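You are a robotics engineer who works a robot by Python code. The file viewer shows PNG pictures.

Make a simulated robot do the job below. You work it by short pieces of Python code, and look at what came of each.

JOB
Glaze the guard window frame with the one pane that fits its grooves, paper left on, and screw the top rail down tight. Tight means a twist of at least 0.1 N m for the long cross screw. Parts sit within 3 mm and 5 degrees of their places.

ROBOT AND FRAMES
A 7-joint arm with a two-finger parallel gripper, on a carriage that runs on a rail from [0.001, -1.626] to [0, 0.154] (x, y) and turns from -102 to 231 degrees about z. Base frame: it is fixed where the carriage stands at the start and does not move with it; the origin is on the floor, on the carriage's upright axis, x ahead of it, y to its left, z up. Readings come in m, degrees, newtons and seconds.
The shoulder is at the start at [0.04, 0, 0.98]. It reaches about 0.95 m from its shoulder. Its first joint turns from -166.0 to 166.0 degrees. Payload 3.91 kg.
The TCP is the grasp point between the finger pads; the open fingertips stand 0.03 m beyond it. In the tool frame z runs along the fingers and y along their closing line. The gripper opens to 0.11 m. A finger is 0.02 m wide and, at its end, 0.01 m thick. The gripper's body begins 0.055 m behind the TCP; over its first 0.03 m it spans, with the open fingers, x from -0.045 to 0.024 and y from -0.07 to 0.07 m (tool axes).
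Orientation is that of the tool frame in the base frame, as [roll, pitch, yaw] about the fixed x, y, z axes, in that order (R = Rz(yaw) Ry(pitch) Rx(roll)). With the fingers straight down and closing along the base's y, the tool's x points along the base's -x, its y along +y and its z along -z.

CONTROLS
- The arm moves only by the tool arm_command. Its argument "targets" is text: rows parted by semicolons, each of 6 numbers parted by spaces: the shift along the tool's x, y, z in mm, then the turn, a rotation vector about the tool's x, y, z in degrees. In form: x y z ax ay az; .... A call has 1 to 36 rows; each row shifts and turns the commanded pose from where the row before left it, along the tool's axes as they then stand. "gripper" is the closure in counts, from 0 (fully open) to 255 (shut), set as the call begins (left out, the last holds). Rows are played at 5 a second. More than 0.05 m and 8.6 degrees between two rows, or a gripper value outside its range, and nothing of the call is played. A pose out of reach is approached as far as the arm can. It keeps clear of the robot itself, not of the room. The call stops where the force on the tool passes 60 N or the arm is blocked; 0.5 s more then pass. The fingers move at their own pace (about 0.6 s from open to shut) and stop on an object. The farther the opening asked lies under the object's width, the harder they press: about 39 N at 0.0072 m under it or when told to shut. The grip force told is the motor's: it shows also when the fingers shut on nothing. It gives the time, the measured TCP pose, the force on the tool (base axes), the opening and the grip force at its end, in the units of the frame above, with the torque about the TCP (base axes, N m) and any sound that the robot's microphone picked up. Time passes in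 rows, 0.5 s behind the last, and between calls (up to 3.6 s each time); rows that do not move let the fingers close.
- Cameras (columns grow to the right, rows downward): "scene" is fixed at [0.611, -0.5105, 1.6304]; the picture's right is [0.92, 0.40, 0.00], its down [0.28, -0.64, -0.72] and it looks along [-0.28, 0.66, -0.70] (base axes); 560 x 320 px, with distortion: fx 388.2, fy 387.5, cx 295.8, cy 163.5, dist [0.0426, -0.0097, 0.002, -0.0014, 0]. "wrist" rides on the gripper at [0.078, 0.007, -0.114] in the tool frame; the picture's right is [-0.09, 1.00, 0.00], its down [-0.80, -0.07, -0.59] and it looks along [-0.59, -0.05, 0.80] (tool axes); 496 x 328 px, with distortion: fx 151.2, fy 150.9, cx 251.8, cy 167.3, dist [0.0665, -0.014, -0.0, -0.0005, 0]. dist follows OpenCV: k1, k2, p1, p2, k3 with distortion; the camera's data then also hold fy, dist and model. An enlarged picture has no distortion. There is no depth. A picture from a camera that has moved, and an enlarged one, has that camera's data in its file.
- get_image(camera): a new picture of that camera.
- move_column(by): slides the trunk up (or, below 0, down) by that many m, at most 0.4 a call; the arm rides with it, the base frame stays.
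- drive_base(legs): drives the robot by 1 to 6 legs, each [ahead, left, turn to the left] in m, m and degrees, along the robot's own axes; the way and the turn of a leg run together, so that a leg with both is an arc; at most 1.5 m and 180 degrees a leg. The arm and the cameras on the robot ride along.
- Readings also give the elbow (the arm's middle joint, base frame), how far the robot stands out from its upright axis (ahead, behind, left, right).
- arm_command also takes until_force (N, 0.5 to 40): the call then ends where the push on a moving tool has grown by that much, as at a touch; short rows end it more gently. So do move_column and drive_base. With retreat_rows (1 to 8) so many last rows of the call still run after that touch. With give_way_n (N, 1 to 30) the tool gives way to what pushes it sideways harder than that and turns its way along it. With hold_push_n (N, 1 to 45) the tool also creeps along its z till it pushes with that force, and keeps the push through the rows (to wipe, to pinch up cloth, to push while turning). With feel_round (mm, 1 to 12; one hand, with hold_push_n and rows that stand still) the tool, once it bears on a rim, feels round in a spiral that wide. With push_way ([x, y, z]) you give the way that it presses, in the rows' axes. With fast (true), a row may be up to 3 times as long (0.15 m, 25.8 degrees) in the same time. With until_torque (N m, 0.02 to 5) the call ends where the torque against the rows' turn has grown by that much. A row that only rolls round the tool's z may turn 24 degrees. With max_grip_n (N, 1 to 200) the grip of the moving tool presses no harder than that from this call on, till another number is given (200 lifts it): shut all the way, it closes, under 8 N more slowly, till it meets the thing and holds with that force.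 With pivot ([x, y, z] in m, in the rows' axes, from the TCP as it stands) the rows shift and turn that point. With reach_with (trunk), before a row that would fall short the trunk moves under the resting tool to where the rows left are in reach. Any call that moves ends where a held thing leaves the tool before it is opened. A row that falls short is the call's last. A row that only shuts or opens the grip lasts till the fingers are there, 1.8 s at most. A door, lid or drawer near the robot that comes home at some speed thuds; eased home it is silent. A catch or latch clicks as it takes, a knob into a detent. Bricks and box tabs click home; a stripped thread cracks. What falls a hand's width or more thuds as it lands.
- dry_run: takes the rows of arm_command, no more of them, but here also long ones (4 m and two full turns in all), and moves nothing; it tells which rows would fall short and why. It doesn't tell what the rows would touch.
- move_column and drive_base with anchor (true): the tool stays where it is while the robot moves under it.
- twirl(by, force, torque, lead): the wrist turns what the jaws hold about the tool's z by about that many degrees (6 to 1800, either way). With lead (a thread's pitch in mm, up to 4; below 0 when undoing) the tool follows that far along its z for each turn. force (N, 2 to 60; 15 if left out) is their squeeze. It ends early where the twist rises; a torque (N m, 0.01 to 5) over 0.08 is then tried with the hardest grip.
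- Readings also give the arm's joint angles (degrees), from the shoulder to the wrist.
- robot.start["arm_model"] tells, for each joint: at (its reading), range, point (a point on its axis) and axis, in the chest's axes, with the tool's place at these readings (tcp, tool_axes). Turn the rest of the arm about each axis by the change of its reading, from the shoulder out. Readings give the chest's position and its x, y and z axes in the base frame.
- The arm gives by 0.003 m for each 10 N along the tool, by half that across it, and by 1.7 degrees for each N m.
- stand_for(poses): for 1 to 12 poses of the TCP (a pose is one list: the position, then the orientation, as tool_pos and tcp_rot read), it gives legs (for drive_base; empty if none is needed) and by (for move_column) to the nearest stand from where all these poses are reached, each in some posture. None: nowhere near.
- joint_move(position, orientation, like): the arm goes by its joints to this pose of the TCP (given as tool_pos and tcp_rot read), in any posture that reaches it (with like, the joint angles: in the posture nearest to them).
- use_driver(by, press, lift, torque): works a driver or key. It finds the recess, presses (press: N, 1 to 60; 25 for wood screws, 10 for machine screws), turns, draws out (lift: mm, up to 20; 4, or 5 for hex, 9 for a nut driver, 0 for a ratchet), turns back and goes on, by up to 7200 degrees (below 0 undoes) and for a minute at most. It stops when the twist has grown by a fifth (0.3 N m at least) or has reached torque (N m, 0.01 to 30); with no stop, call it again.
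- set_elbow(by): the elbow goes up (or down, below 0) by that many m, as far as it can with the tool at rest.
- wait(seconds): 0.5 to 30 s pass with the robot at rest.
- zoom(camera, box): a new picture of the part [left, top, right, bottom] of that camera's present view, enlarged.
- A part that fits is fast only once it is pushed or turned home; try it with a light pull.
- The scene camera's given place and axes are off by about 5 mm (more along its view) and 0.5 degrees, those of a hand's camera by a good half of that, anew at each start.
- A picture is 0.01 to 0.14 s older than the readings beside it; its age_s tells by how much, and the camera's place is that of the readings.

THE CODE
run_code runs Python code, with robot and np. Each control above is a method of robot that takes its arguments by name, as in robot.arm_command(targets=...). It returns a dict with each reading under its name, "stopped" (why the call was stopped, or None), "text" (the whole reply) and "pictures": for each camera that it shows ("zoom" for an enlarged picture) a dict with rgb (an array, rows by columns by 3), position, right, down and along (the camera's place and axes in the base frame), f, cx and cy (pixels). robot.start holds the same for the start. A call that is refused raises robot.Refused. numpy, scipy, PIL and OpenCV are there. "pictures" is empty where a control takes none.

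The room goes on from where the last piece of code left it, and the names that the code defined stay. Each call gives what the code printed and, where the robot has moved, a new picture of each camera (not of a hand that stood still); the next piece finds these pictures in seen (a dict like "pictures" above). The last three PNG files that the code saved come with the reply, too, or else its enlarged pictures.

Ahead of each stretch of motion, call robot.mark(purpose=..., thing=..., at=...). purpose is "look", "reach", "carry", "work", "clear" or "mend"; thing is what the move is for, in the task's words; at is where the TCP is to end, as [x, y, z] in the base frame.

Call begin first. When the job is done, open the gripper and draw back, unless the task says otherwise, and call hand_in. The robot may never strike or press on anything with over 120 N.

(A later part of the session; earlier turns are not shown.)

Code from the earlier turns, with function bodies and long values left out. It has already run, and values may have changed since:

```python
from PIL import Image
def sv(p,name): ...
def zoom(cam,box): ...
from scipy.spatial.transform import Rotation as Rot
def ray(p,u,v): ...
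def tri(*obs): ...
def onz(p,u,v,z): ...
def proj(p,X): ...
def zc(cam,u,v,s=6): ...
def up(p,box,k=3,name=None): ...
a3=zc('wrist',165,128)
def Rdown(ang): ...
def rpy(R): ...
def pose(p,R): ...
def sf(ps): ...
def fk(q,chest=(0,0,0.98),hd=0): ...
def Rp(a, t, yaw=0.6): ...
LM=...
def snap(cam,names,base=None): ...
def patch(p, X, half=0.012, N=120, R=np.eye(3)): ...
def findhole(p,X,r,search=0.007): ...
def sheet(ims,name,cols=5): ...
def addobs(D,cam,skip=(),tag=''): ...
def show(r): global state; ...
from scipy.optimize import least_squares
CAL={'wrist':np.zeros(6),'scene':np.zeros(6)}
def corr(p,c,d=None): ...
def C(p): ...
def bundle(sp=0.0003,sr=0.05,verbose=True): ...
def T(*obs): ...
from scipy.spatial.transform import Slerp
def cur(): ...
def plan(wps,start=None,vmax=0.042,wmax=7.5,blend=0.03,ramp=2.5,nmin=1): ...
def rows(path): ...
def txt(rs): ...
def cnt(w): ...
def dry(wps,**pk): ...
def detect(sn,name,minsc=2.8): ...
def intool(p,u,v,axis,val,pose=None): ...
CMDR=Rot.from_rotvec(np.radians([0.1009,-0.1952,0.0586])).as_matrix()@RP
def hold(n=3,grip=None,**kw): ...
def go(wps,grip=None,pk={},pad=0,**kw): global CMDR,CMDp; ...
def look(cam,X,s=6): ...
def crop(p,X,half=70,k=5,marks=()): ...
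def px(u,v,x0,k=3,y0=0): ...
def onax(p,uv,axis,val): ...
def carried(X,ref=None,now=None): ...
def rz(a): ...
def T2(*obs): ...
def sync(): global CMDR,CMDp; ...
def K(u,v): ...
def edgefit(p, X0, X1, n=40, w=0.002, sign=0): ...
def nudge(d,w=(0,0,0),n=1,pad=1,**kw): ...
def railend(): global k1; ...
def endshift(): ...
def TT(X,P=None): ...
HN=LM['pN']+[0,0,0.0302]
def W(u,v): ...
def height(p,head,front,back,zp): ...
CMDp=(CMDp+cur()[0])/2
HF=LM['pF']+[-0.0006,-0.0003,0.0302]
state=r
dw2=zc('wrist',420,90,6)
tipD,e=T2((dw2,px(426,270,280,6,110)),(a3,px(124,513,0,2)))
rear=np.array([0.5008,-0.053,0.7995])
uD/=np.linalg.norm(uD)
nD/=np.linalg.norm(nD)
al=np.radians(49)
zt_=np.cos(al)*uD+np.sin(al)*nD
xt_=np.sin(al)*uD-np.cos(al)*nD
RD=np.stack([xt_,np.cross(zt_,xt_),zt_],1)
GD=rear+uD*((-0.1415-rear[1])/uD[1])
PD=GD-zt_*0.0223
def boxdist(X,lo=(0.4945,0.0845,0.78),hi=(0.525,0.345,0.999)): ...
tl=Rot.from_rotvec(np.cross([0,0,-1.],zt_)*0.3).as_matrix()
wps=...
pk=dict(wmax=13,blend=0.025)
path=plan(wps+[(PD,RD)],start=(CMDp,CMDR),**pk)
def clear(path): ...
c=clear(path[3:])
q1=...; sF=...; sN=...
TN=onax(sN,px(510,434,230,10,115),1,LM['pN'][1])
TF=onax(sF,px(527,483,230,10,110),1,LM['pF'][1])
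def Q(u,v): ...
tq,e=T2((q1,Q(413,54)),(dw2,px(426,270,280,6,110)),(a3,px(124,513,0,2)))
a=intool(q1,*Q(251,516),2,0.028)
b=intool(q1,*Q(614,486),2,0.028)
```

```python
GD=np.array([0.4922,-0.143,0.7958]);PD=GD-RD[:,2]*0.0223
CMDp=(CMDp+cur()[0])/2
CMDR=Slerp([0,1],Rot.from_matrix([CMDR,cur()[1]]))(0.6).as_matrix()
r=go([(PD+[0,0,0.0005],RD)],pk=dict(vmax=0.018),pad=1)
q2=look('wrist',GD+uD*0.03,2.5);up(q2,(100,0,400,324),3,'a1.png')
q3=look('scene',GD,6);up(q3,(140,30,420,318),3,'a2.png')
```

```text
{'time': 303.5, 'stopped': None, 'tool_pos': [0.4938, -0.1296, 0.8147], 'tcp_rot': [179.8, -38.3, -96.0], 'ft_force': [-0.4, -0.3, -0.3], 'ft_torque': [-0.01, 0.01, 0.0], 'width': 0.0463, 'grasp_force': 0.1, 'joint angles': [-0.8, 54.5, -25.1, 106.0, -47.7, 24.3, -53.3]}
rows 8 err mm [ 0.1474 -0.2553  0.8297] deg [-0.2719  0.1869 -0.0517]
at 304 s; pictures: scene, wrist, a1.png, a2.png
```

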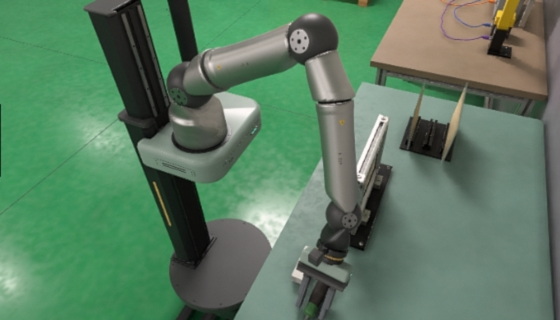

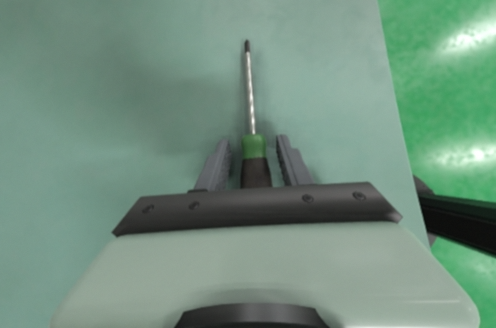

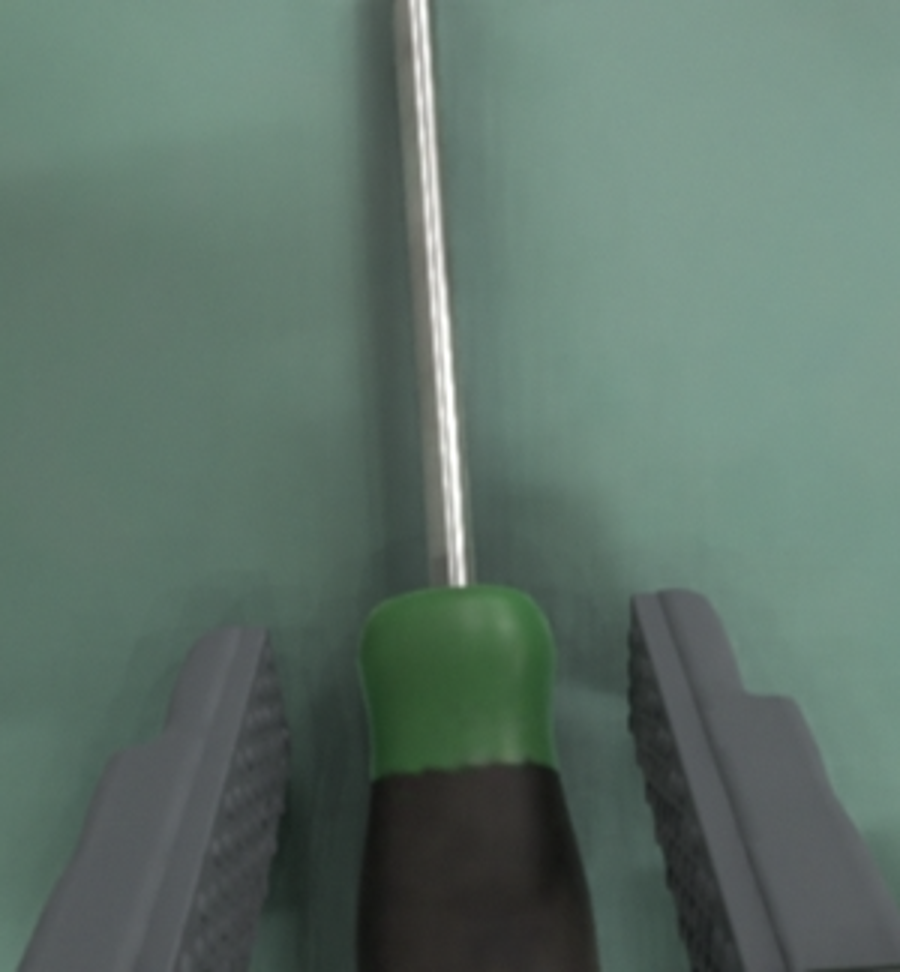

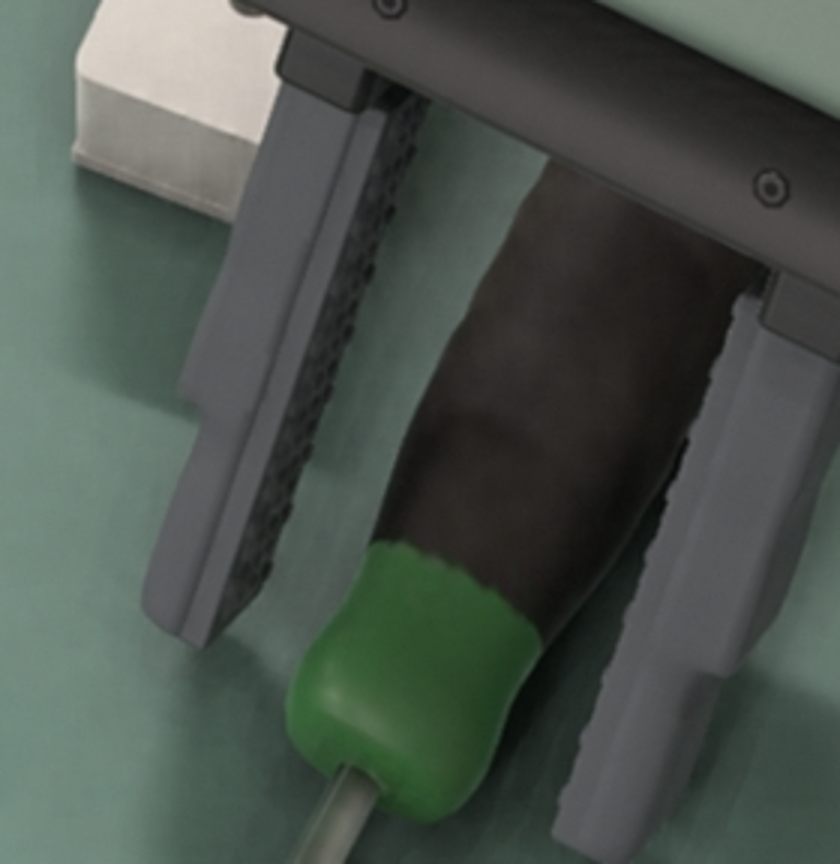

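```python
r=nudge([0,0,-1.5],pad=0,grip=255)
r=hold(3,255)
PDg=cur();CMD_pick=(CMDp.copy(),CMDR.copy())
q4=zc('wrist',248,48);up(q4,(180,60,320,260),5,'a1.png')
q2=look('wrist',GD+uD*0.03,2.5);up(q2,(100,0,400,324),3,'a2.png')
q3=look('scene',GD,6);up(q3,(140,30,420,318),3,'a3.png')
```

```text
{'time': 304.2, 'stopped': None, 'tool_pos': [0.4928, -0.1297, 0.8125], 'tcp_rot': [179.9, -38.5, -96.0], 'ft_force': [0.2, -1.1, 1.6], 'ft_torque': [-0.09, 0.0, 0.02], 'width': 0.0263, 'grasp_force': 38.7, 'joint angles': [-0.9, 54.7, -25.2, 106.1, -47.8, 24.1, -53.0]}
rows 1 err mm [-0.8526 -0.3553  0.1297] deg [-0.4791  0.1296  0.01  ]
{'time': 304.9, 'stopped': None, 'tool_pos': [0.4928, -0.1297, 0.8125], 'tcp_rot': [179.9, -38.5, -96.0], 'ft_force': [-0.2, -0.5, 2.7], 'ft_torque': [-0.05, 0.01, 0.0], 'width': 0.0263, 'grasp_force': 38.2, 'joint angles': [-1.0, 54.7, -25.3, 106.1, -47.8, 24.1, -53.0]}
meas-cmd [-0.8526 -0.3553  0.1297] [-0.4791  0.1296  0.01  ]
at 305 s; pictures: scene, wrist, a1.png, a2.png, a3.png
```

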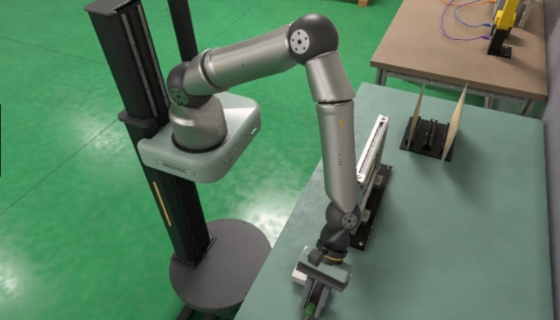

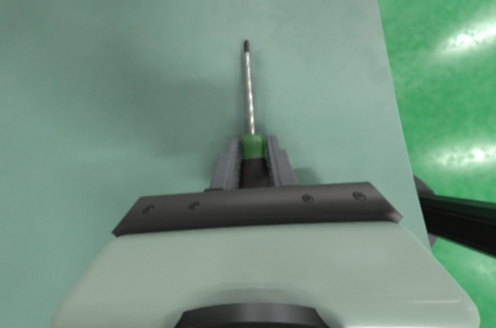

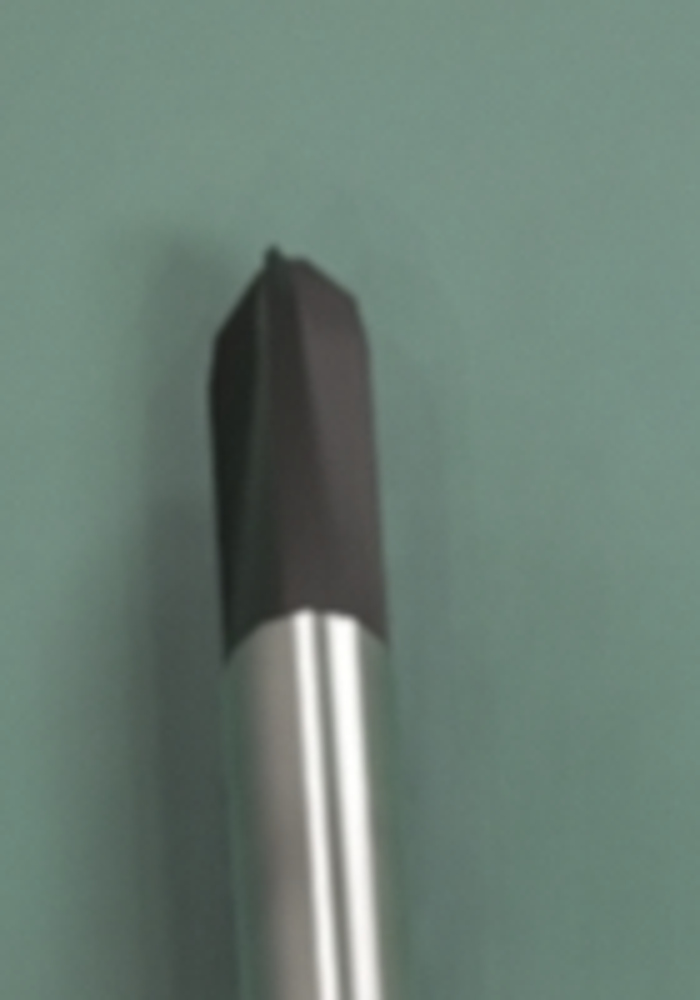

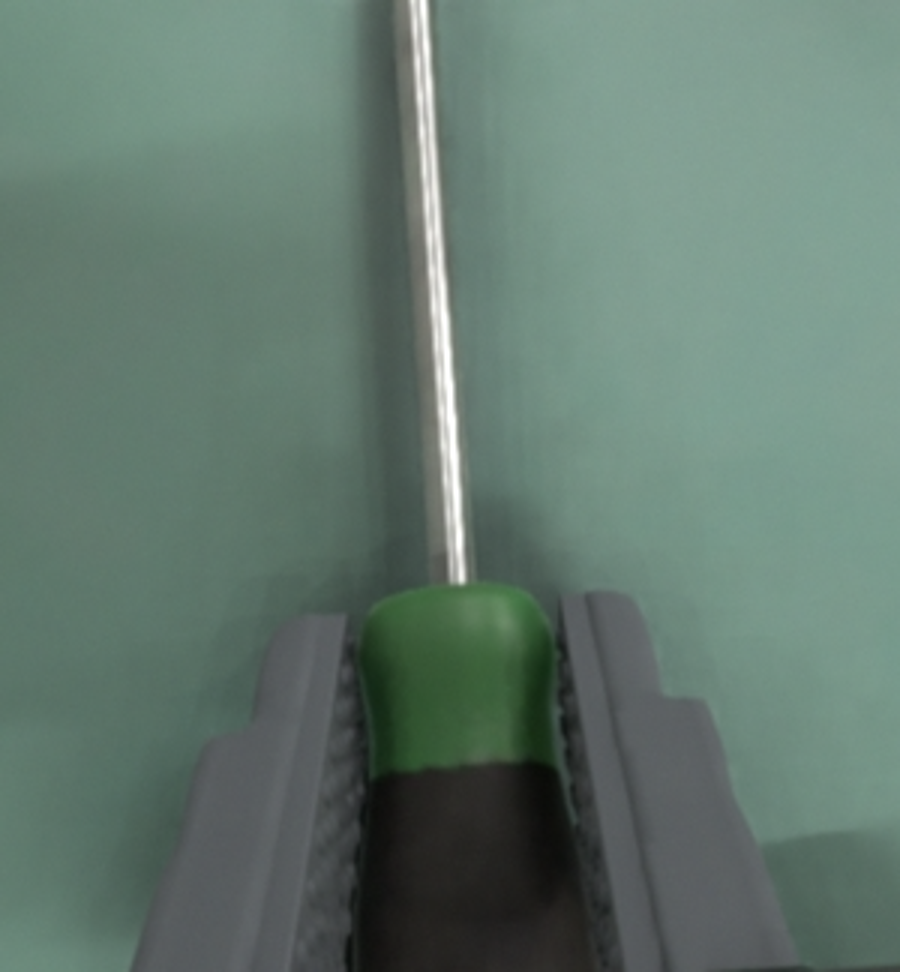

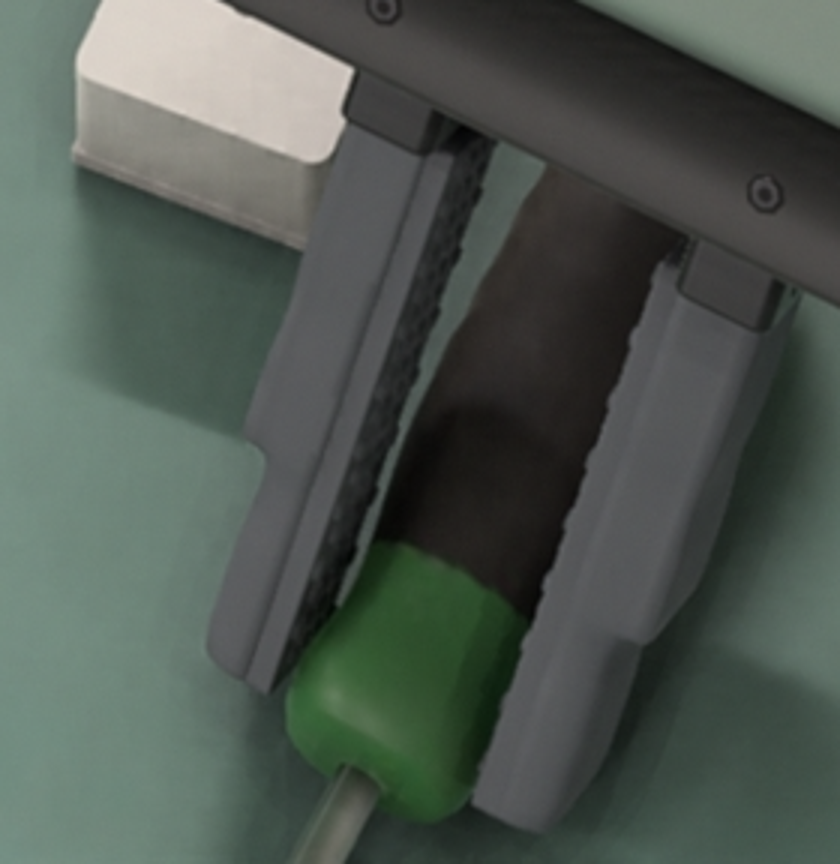

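```python
im=up(q4,(215,100,265,190),10);a=np.asarray(im).astype(float);a=np.clip((a-20)*3.2,0,255);Image.fromarray(a.astype('uint8')).save('a1.png')
tp,e=T2((q4,px(283,258,180,5,60)),(q1,Q(413,56)),(dw2,px(423,270,280,6,110)));print('tip',tp,e)
tipT=TT(tp);print('tip in tool',tipT,intool(q4,*px(283,258,180,5,60),2,tipT[2]))
for zz in (0.7885,0.7895):print(TT(onax(q4,px(283,258,180,5,60),2,zz)))
Gm=onax(q2,Q(458,650),2,0.7955);print('bulge',Gm,TT(Gm))
uT=tipT-TT(Gm);print(np.linalg.norm(uT));uT/=np.linalg.norm(uT);print('axis in tool',uT,np.degrees(np.arctan2(uT[0],uT[2])))
# cross directions of the two screws
def crossang(p,c,pts,x0,y0):
    C0=onax(p,px(*c,x0,10,y0),2,0.9979);return [round(float(np.degrees(np.arctan2(*(onax(p,px(*q,x0,10,y0),2,0.9979)-C0)[[1,0]]))%90),1) for q in pts]
print('N',crossang(sN,(510,434),((432,410),(533,378),(592,457),(490,490)),230,115))
print('F',crossang(sF,(527,483),((454,477),(524,439),(599,490),(530,526)),230,110))
```

```text
tip [ 0.4802 -0.2535  0.7949] [0.962  0.297  1.2254]
tip in tool [ 0.0864 -0.0005  0.0912] [ 0.0856 -0.      0.0912]
[ 0.0859 -0.0002  0.099 ]
[ 0.0858 -0.0002  0.0977]
bulge [ 0.4914 -0.1489  0.7955] [ 0.0045 -0.0006  0.0253]
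0.10518745193915204
axis in tool [0.7789 0.0009 0.6271] 51.16362846425812
N [88.7, 0.4, 0.8, 2.3]
F [15.1, 16.1, 13.7, 16.2]
at 305 s; pictures: a1.png
```

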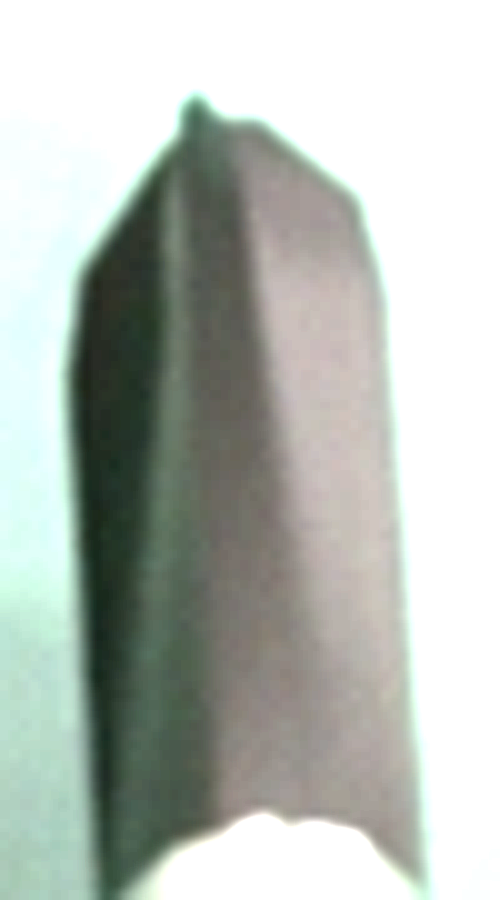

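```python
tipT=np.array([0.0858,-0.0002,0.098]);uT=tipT-np.array([0.0045,-0.0006,0.0253]);uT/=np.linalg.norm(uT)
def RW(psi):
    wT=np.cross([0,1,0],uT);wT/=np.linalg.norm(wT);A=np.stack([wT,np.cross(uT,wT),uT],1)
    return Rdown(psi+180)@A.T
def tippose(X,psi): R=RW(psi);return (np.array(X)-R@tipT,R)
print(RW(75.5)@uT,RW(75.5)[:,2])
TN=np.array([0.5099,0.0997,0.9979]);TF=np.array([0.5095,0.3299,0.9979])
Rh=Slerp([0,1],Rot.from_matrix([RD,RW(75.5)]))(0.45).as_matrix()
wps=[(CMDp+[0,0,0.09],CMDR),([0.50,-0.07,1.06],Rh),tippose([0.51,0.04,1.035],75.5),tippose(TN+[0,0,0.03],75.5),tippose(TN+[0,0,0.008],75.5)]
pk=dict(vmax=0.035,wmax=7,blend=0.02,ramp=3)
path=plan(wps,start=(CMDp,CMDR),**pk);print(len(path),clear(path))
print('tip',np.array([p+R@tipT for p,R in path])[::2])
extra=[tippose(TN,a) for a in (75.5,60,45,30,15)]+[tippose(TN+[0,0,0.03],15),tippose(TF+[0,0,0.03],90)]+[tippose(TF,a) for a in (90,75,60,45,30)]
rs=rows(path)+rows([path[-1]]+extra);print(len(rs));print(robot.dry_run(targets=txt(rs[:36]))['text'])
print(robot.dry_run(targets=txt(rows([(CMDp,CMDR)]+[(np.array(a),b) for a,b in wps]+extra)))['text'])
```

```text
[-0. -0. -1.] [ 0.189   0.7211 -0.6666]
22 {'ball': 46, 'flange': 86, 'cam': 181, 'box': 104, 'b+': 130, 'b-': 138, 'tip': 123}
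tip [[ 0.4803 -0.2566  0.788 ]
 [ 0.4803 -0.2566  0.8104]
 [ 0.4804 -0.2555  0.8703]
 [ 0.4817 -0.2298  0.9011]
 [ 0.4846 -0.1943  0.9291]
 [ 0.4888 -0.1527  0.9592]
 [ 0.4937 -0.1013  0.9737]
 [ 0.4995 -0.0463  0.9926]
 [ 0.5062  0.0101  1.0185]
 [ 0.5099  0.0715  1.0313]
 [ 0.5099  0.0997  1.0115]]
33
every row is in reach
every row is in reach
at 305 s; pictures: scene, wrist
```

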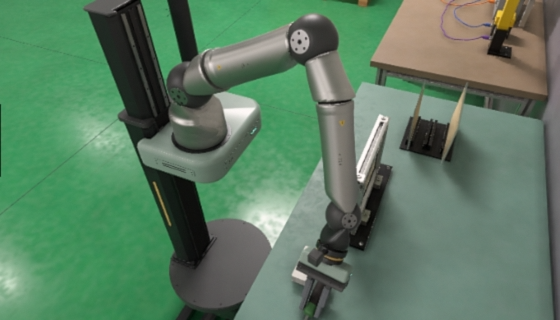

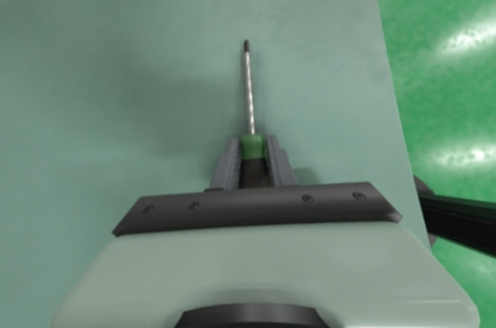

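```python
wps[-1]=tippose(TN+[0,0,0.009],75.5)
robot.mark(purpose='carry',thing='the screwdriver, onto the first screw',at=[float(v) for v in tippose(TN,75.5)[0]])
r=go(wps,pk=pk,pad=1)
t1=zc('wrist',248,48);up(t1,(130,20,370,260),4,'a1.png')
t2=look('scene',TN+[0,0,0.01]);up(t2,(200,70,360,250),6,'a2.png')
```

```text
{'time': 309.6, 'stopped': None, 'tool_pos': [0.5034, 0.0851, 1.1353], 'tcp_rot': [-179.9, 48.2, -104.7], 'ft_force': [-0.4, 0.3, -1.2], 'ft_torque': [0.0, 0.01, -0.01], 'width': 0.0263, 'grasp_force': 38.8, 'joint angles': [42.9, 18.9, 19.1, 104.0, 43.3, 73.7, -118.3]}
rows 22 err mm [-1.8763  0.5859 -0.8814] deg [ 0.0399  0.1379 -0.2745]
at 310 s; pictures: scene, wrist, a1.png, a2.png
```

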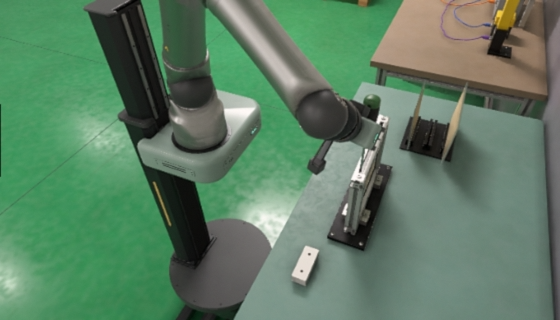

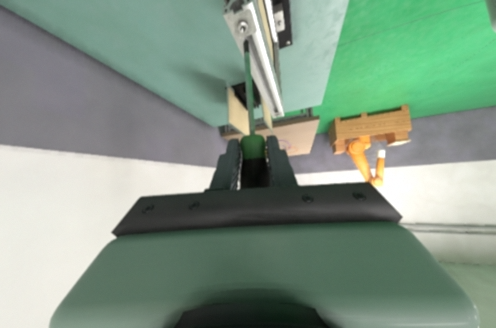

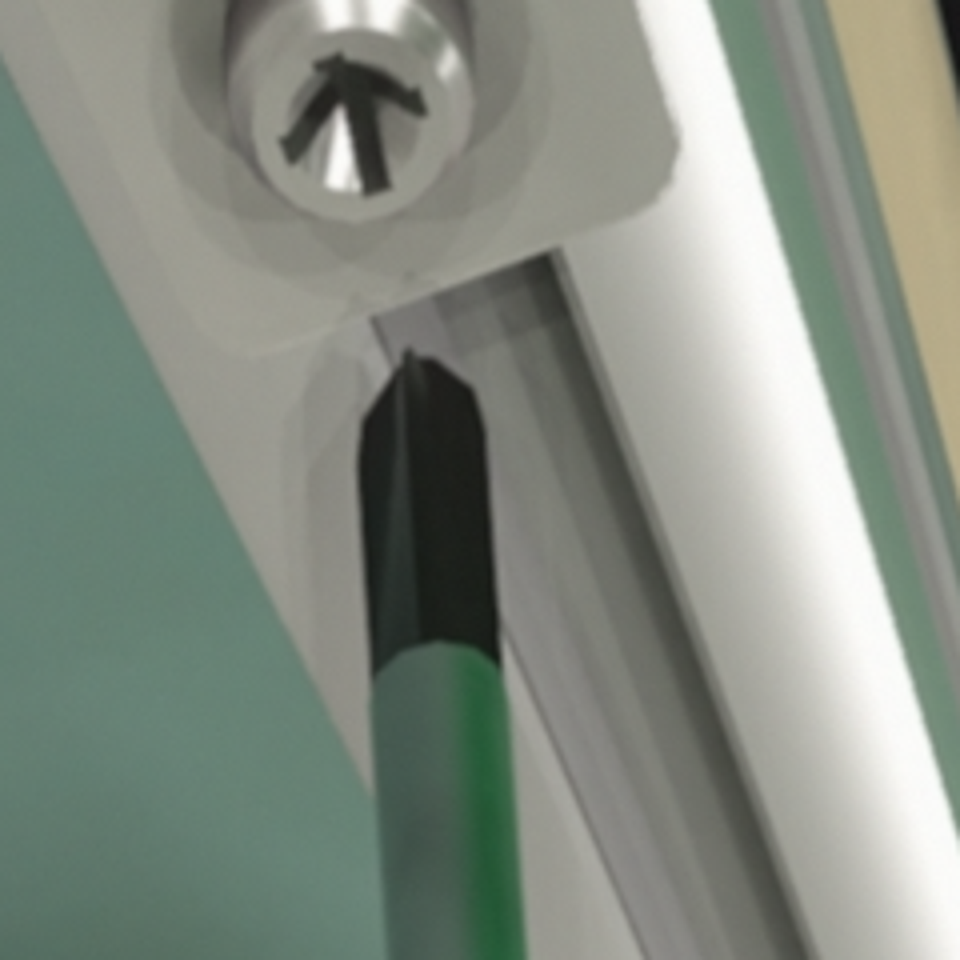

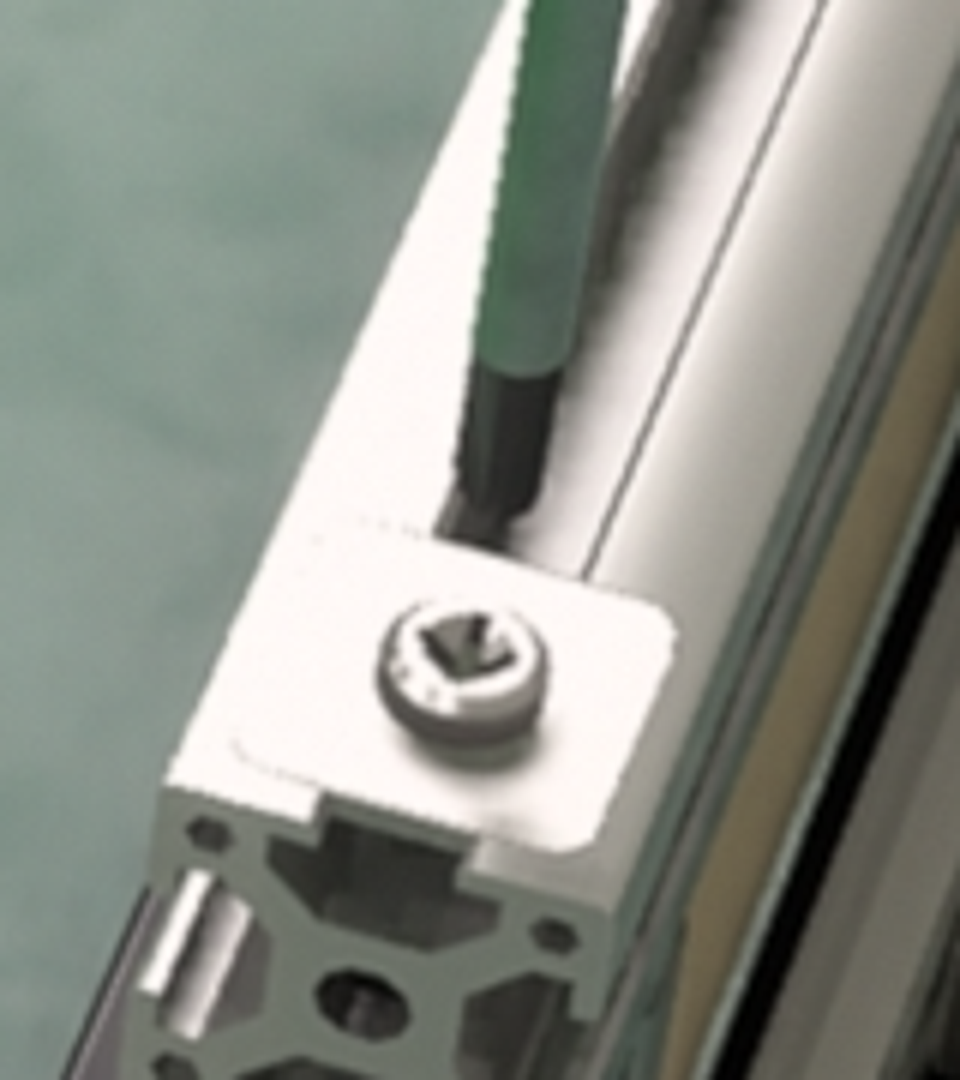

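```python
def V(u,v):return px(u,v,130,4,20)
hd_,e=T2((t1,V(354,126)),(t2,K(467,647)));print('head',hd_,e,'wrist only',onax(t1,V(354,126),2,TN[2]),'scene only',onax(t2,K(467,647),2,TN[2]))
bk,e=T2((t1,V(437,680)),(t2,K(521,346)));print('black ring',bk,e,TT(bk))
tp,e=T2((t1,V(420,364)),(t2,K(489,538)));print('tip',tp,e,TT(tp))
P,R=cur();print('model tip',P+R@tipT)
tw=intool(t1,*V(420,364),2,tipT[2]);print('tip in tool (wrist)',tw,P+R@tw)
t3=look('scene',TN+[0,0,0.06],4);up(t3,(200,30,360,300),4,'a1.png')
print('cross',[round(float(np.degrees(np.arctan2(*(onax(t1,V(*q),2,TN[2])-onax(t1,V(354,126),2,TN[2]))[[1,0]]))%90),1) for q in ((284,153),(329,58),(424,102),(378,194))])
```

```text
head [0.5095 0.1004 0.9951] [1.4176 1.4176] wrist only [0.5083 0.096  0.9979] scene only [0.5099 0.0996 0.9979]
black ring [0.509  0.1065 1.0163] [1.4144 1.4144] [0.074  0.0001 0.0957]
tip [0.509  0.1061 1.0004] [0.6869 0.6869] [0.0861 0.0001 0.1061]
model tip [0.5078 0.1004 1.006 ]
tip in tool (wrist) [0.0864 0.0002 0.098 ] [0.5073 0.1001 1.0056]
cross [89.8, 88.0, 87.6, 87.3]
at 310 s; pictures: a1.png
```

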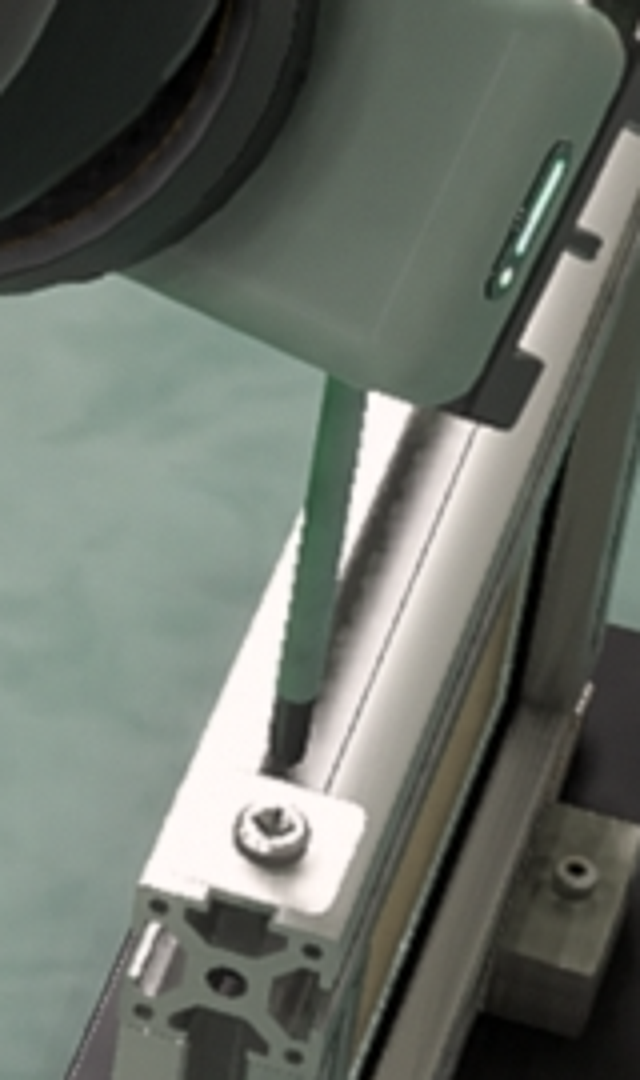

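```python
def fitoff(tw_,hw,rw,ts_,rs_,Tt,prior=0.002):
    P,R=cur();cw=C(tw_);ringT=tipT-uT*0.0133
    o,d=ray(cw,*rw);s0=(P+R@ringT-o)@d
    def res(x):
        dl=x[:3];ring=o+d*(s0+x[3])+dl
        return np.r_[(proj(cw,Tt-dl)[0]-hw)/0.7,(proj(C(ts_),ring)[0]-rs_)/0.6,dl/prior,x[3]/0.0015]
    S=least_squares(res,np.zeros(4),x_scale=0.001);ring=o+d*(s0+S.x[3])+S.x[:3];tip=ring+R@uT*0.0133
    print('hand offset',S.x*1000,'res',S.fun[:4],'tip - head',(tip-Tt)*1000,'sd',np.sqrt(np.diag(np.linalg.inv(S.jac.T@S.jac)))*1000);return tip-Tt,S.x
d,x=fitoff(t1,V(354,126),V(437,680),t2,K(521,346),TN)
d,x=fitoff(t1,V(354,126),V(437,680),t2,K(521,346),TN,0.004)
up(t2,(255,105,310,190),12,'a1.png')
P,R=cur();print('ring-tip spacing seen',np.linalg.norm(intool(t1,*V(420,364),2,tipT[2])-intool(t1,*V(437,680),2,tipT[2]-uT[2]*0.0133)))
for uv in ((297,690),(345,385)):print(onax(t3,px(*uv,200,4,30),1,0.102))
```

```text
hand offset [1.2554 2.5173 1.4016 1.4728] res [ 0.0043 -0.3671 -0.5933  0.9014] tip - head [-0.634   4.6091  8.9282] sd [0.2578 0.8026 0.8642 1.1186]
hand offset [1.3225 2.7442 1.1622 1.2136] res [-0.0444 -0.4405 -0.5346  1.0099] tip - head [-0.6238  4.6499  8.8598] sd [0.2936 0.9379 1.0103 1.245 ]
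ring-tip spacing seen 0.014153092174141953
[0.5097 0.102  1.0225]
[0.5094 0.102  1.0801]
at 310 s; pictures: a1.png
```

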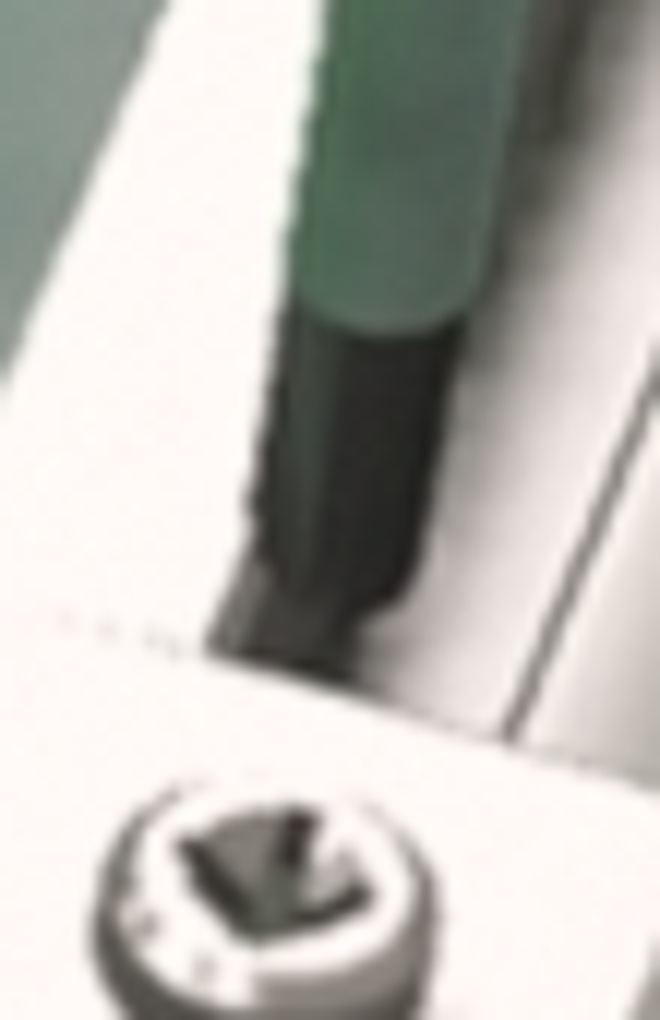

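```python
Wd=detect(snap('wrist',['bA','bB','bC','bD','cA','cB','cC','cD']),'a1.png',2.5)
t4=look('wrist',TF);im,box=crop(t4,TF,60,8,[TF]);im.save('a2.png');print(box)
t5=look('wrist',TN);im,box2=crop(t5,TN,75,6,[TN]);im.save('a3.png');print(box2)
```

```text
(189, 100, 309, 220)
(173, 84, 323, 234)
at 310 s; pictures: a1.png, a2.png, a3.png
```

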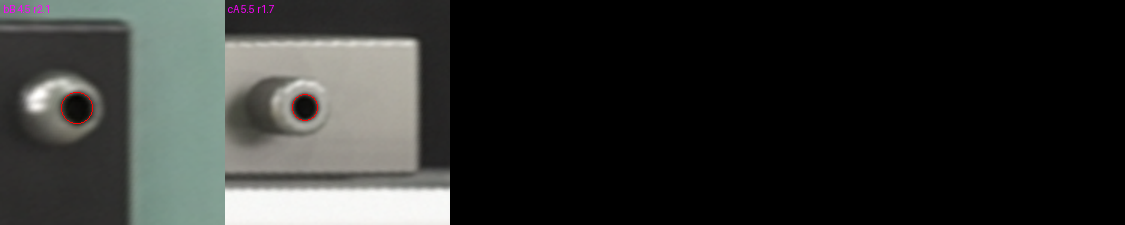

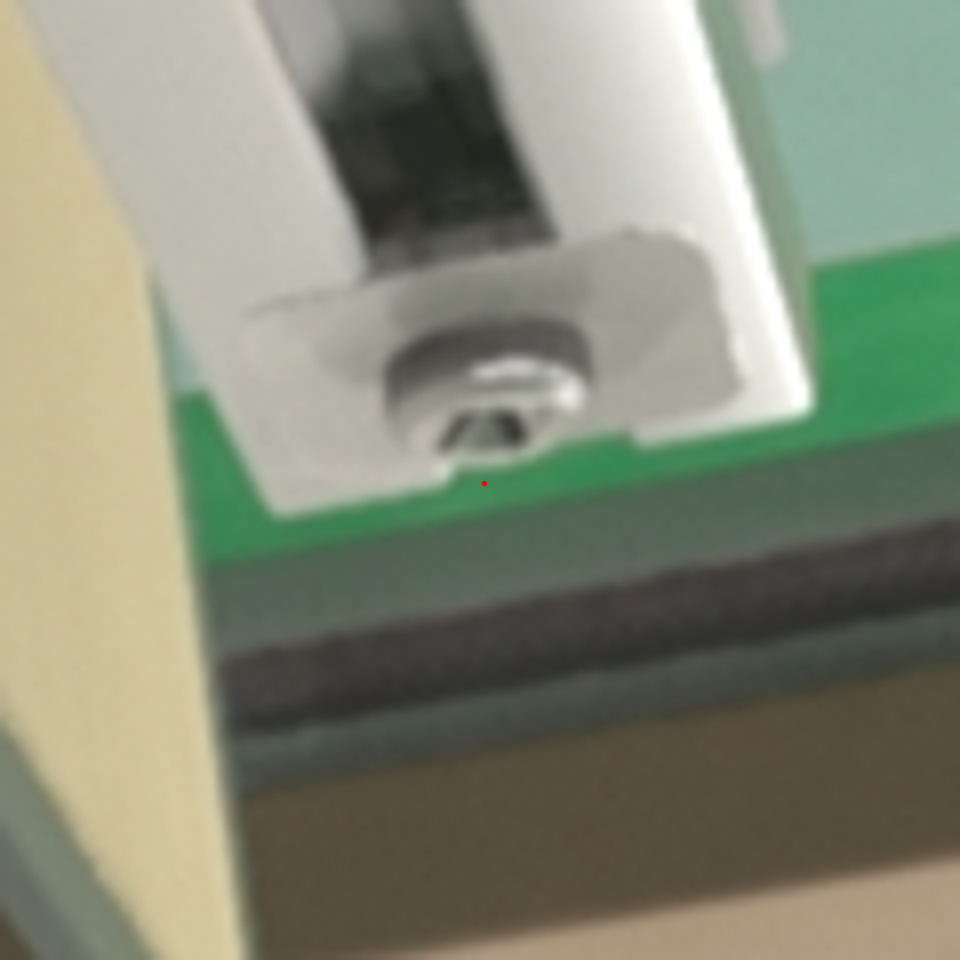

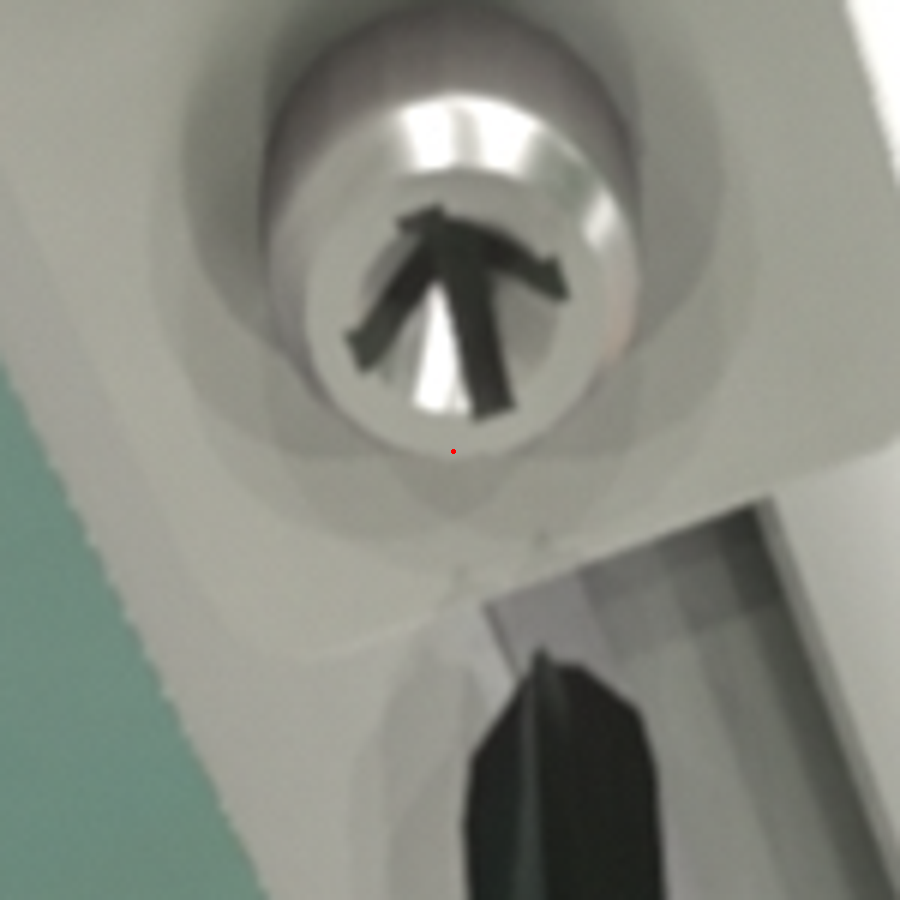

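```python
def pnp(obs,sr=0.12):
    def res(x):
        out=[]
        for p,uv,X in obs: out+=list((proj(corr(p,CAL['wrist'],x),X)[0]-np.array(uv))/0.4)
        return np.r_[out,x[:3]/0.004,x[3:]/np.radians(sr)]
    S=least_squares(res,np.zeros(6),x_scale=0.001);sd=np.sqrt(np.diag(np.linalg.inv(S.jac.T@S.jac)))
    print('cam offset',S.x[:3]*1000,np.degrees(S.x[3:]),'sd',sd[:3]*1000,'res',S.fun[:2*len(obs)]);return S.x
obs=[(p,(u,v),LM[n]) for n,(p,u,v,sc) in Wd.items()]+[(t4,px(487,430,189,8,100),TF),(t5,px(458,314,173,6,84),TN)]
x=pnp(obs)
P,R=cur();c0=C(t5);c1_=corr(t5,CAL['wrist'],x)
o,dd=ray(c0,*px(560,672,173,6,84));s=(P+R@tipT-o)@dd;o1,d1_=ray(c1_,*px(560,672,173,6,84))
for ds in (0,0.0015): print('tip - head',(o1+d1_*(s+ds)-TN)*1000)
```

```text
cam offset [1.6216 2.138  1.3717] [0.0714 0.0556 0.1155] sd [0.2094 0.2737 0.3632] res [-0.409   0.1336  0.6102  0.0703  0.2813 -0.244  -0.2466  0.0231]
tip - head [-1.4767  2.7495  9.1566]
tip - head [-1.1679  3.7777  8.1089]
at 310 s; pictures: none, as the robot has not moved
```

```python
robot.mark(purpose='work',thing='the first screw: tighten it with the screwdriver',at=[float(v) for v in tippose(TN-[0,0,0.003],45)[0]])
p1=CMDp+np.array([1.0,-3.8,-4.5])/1000
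Pb=cur()
r=go([(p1,CMDR),(p1+[0,0,-0.011],CMDR)],pk=dict(vmax=0.002,ramp=1,blend=0.0005),until_force=4)
print('moved',(cur()[0]-Pb[0])*1000)
t1=zc('wrist',248,42);up(t1,(130,40,370,280),4,'a1.png')
t2=look('scene',TN+[0,0,0.01]);up(t2,(240,120,320,210),12,'a2.png')
```

```text
{'time': 311.9, 'stopped': "stopped in row 9: the force on the tool changed by as much as was asked; the commanded pose now lies on the row's line, as far along as the tool got", 'tool_pos': [0.5058, 0.0815, 1.1258], 'tcp_rot': [179.9, 48.2, -104.8], 'ft_force': [-0.4, 0.6, -0.3], 'ft_torque': [0.04, 0.07, 0.01], 'width': 0.0263, 'grasp_force': 39.5, 'joint angles': [43.0, 20.1, 18.9, 104.1, 43.1, 73.2, -119.2]}
time: 311.9
tool_pos: [0.5058, 0.0815, 1.1258]
tcp_rot: [179.9, 48.2, -104.8]
ft_force: [-0.4, 0.6, -0.3]
ft_torque: [0.04, 0.07, 0.01]
width: 0.0263
grasp_force: 39.5
joint angles: [43.0, 20.1, 18.9, 104.1, 43.1, 73.2, -119.2]
elbow: [0.1675, 0.0535, 1.4297]
joints allow a turn about the tool's z of: [300.0, -140.0]
trunk travel left (down, up): [-0.527, 0.063]
robot x, y, heading: [-0.0012, 0.1588, -0.1]
stands out: [0.554, 0.209, 0.269, 1.994]
chest position: [0.0004, 0.1581, 1.0818]
chest axes: [[1.0, -0.0019, 0.0], [0.0019, 1.0, 0.0], [0.0, 0.0, 1.0]]
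stopped in row 9: the force on the tool changed by as much as was asked; the commanded pose now lies on the row's line, as far along as the tool got
rows 10 err mm [-0.4763  0.7859  5.1186] deg [ 0.0734  0.2669 -0.2254]
moved [ 2.4 -3.6 -9.5]
at 312 s; pictures: scene, wrist, a1.png, a2.png
```

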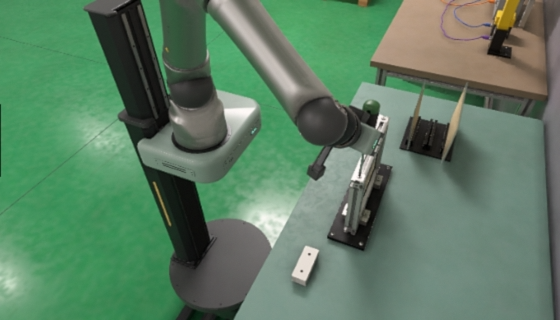

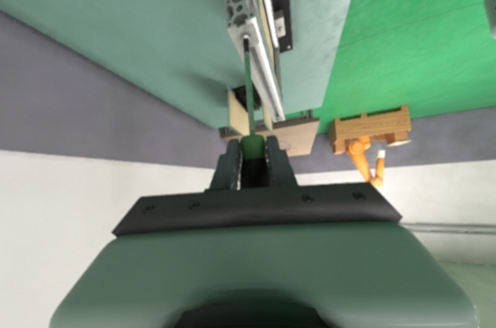

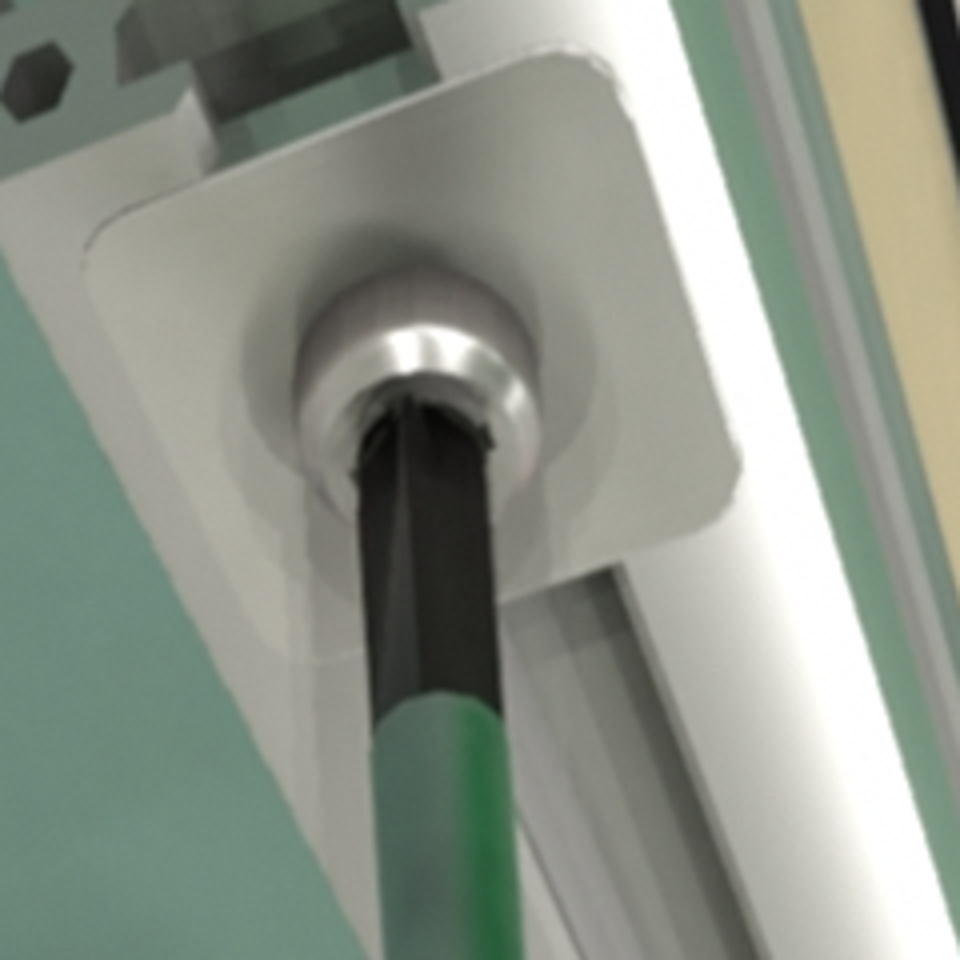

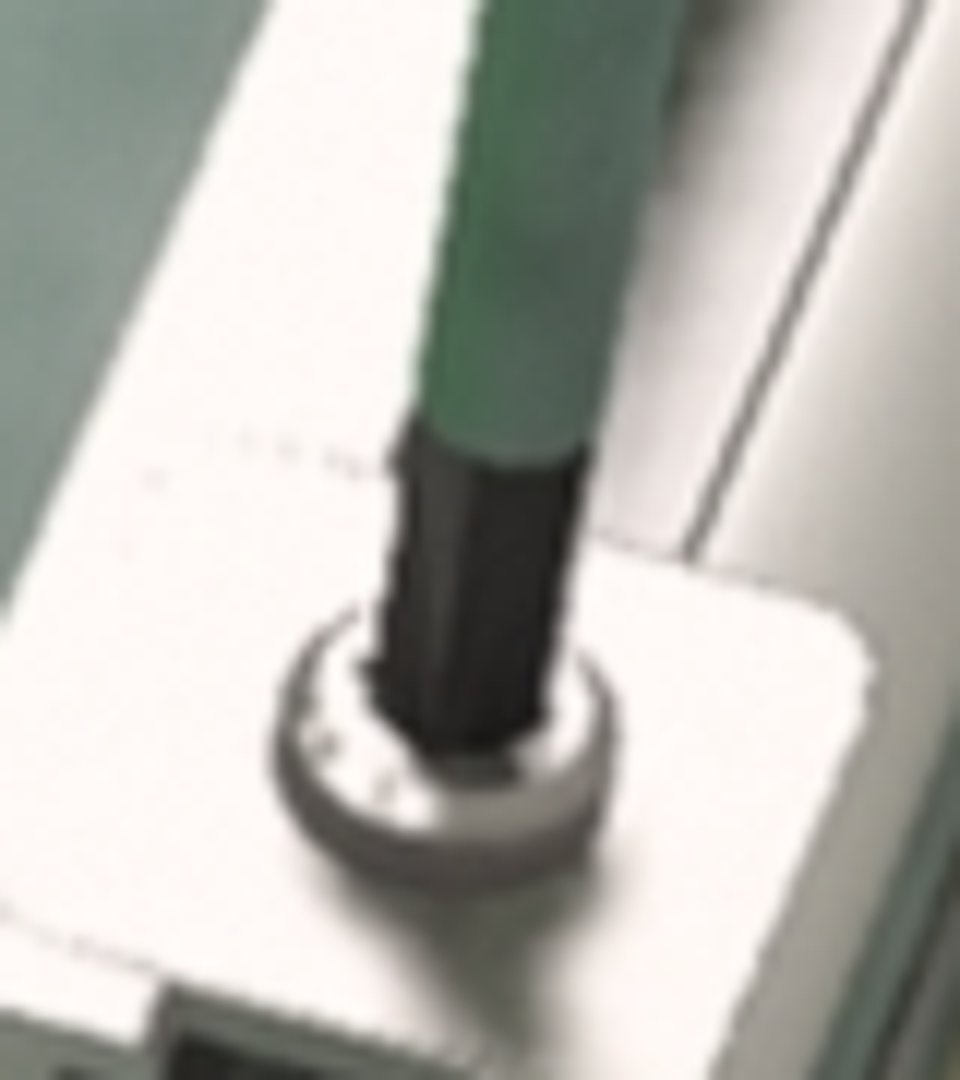

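```python
def turn(deg,tq,step=2.0,push=8,pre=3):
    global state
    rs=[np.zeros(6)]*pre+[np.r_[0,0,0,uT*step]]*int(round(deg/step))
    P0,R0=cur()
    r=robot.arm_command(targets=txt(rs),pivot=[float(v) for v in tipT],hold_push_n=push,push_way=[float(v) for v in uT],until_torque=tq)
    print(r['text']);state=r;sync();P,R=cur()
    F=np.array(r['ft_force']);M=np.array(r['ft_torque'])+np.cross(P-(P+R@tipT),F)
    print('turned',np.degrees(Rot.from_matrix(R@R0.T).as_rotvec()),'tip moved',(P+R@tipT-P0-R0@tipT)*1000,'torque about tip',M)
r=turn(46,0.25)
t1=zc('wrist',248,42);up(t1,(130,40,370,280),4,'a1.png')
t2=look('scene',TN+[0,0,0.01]);up(t2,(240,120,320,210),12,'a2.png')
```

```text
time: 313.7
tool_pos: [0.5045, 0.0824, 1.1247]
tcp_rot: [179.6, 48.2, -109.3]
ft_force: [-0.5, 0.5, -0.4]
ft_torque: [-0.06, 0.08, 0.03]
width: 0.0263
grasp_force: 39.3
joint angles: [43.3, 18.4, 18.5, 106.5, 45.4, 70.3, -117.9]
elbow: [0.1601, 0.0627, 1.4322]
joints allow a turn about the tool's z of: [300.0, -150.0]
trunk travel left (down, up): [-0.526, 0.064]
robot x, y, heading: [-0.0013, 0.1588, -0.1]
stands out: [0.549, 0.209, 0.269, 1.994]
chest position: [0.0001, 0.1581, 1.0817]
chest axes: [[1.0, -0.0019, 0.0003], [0.0019, 1.0, 0.0], [-0.0003, 0.0, 1.0]]
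stopped in row 7: the torque grew by the amount asked; the commanded pose is now the measured one
turned [ 0.0586  0.1912 -4.2764] tip moved [-0.594   0.7013 -1.0992] torque about tip [-0.1186  0.0134  0.02  ]
at 314 s; pictures: scene, wrist, a1.png, a2.png
```

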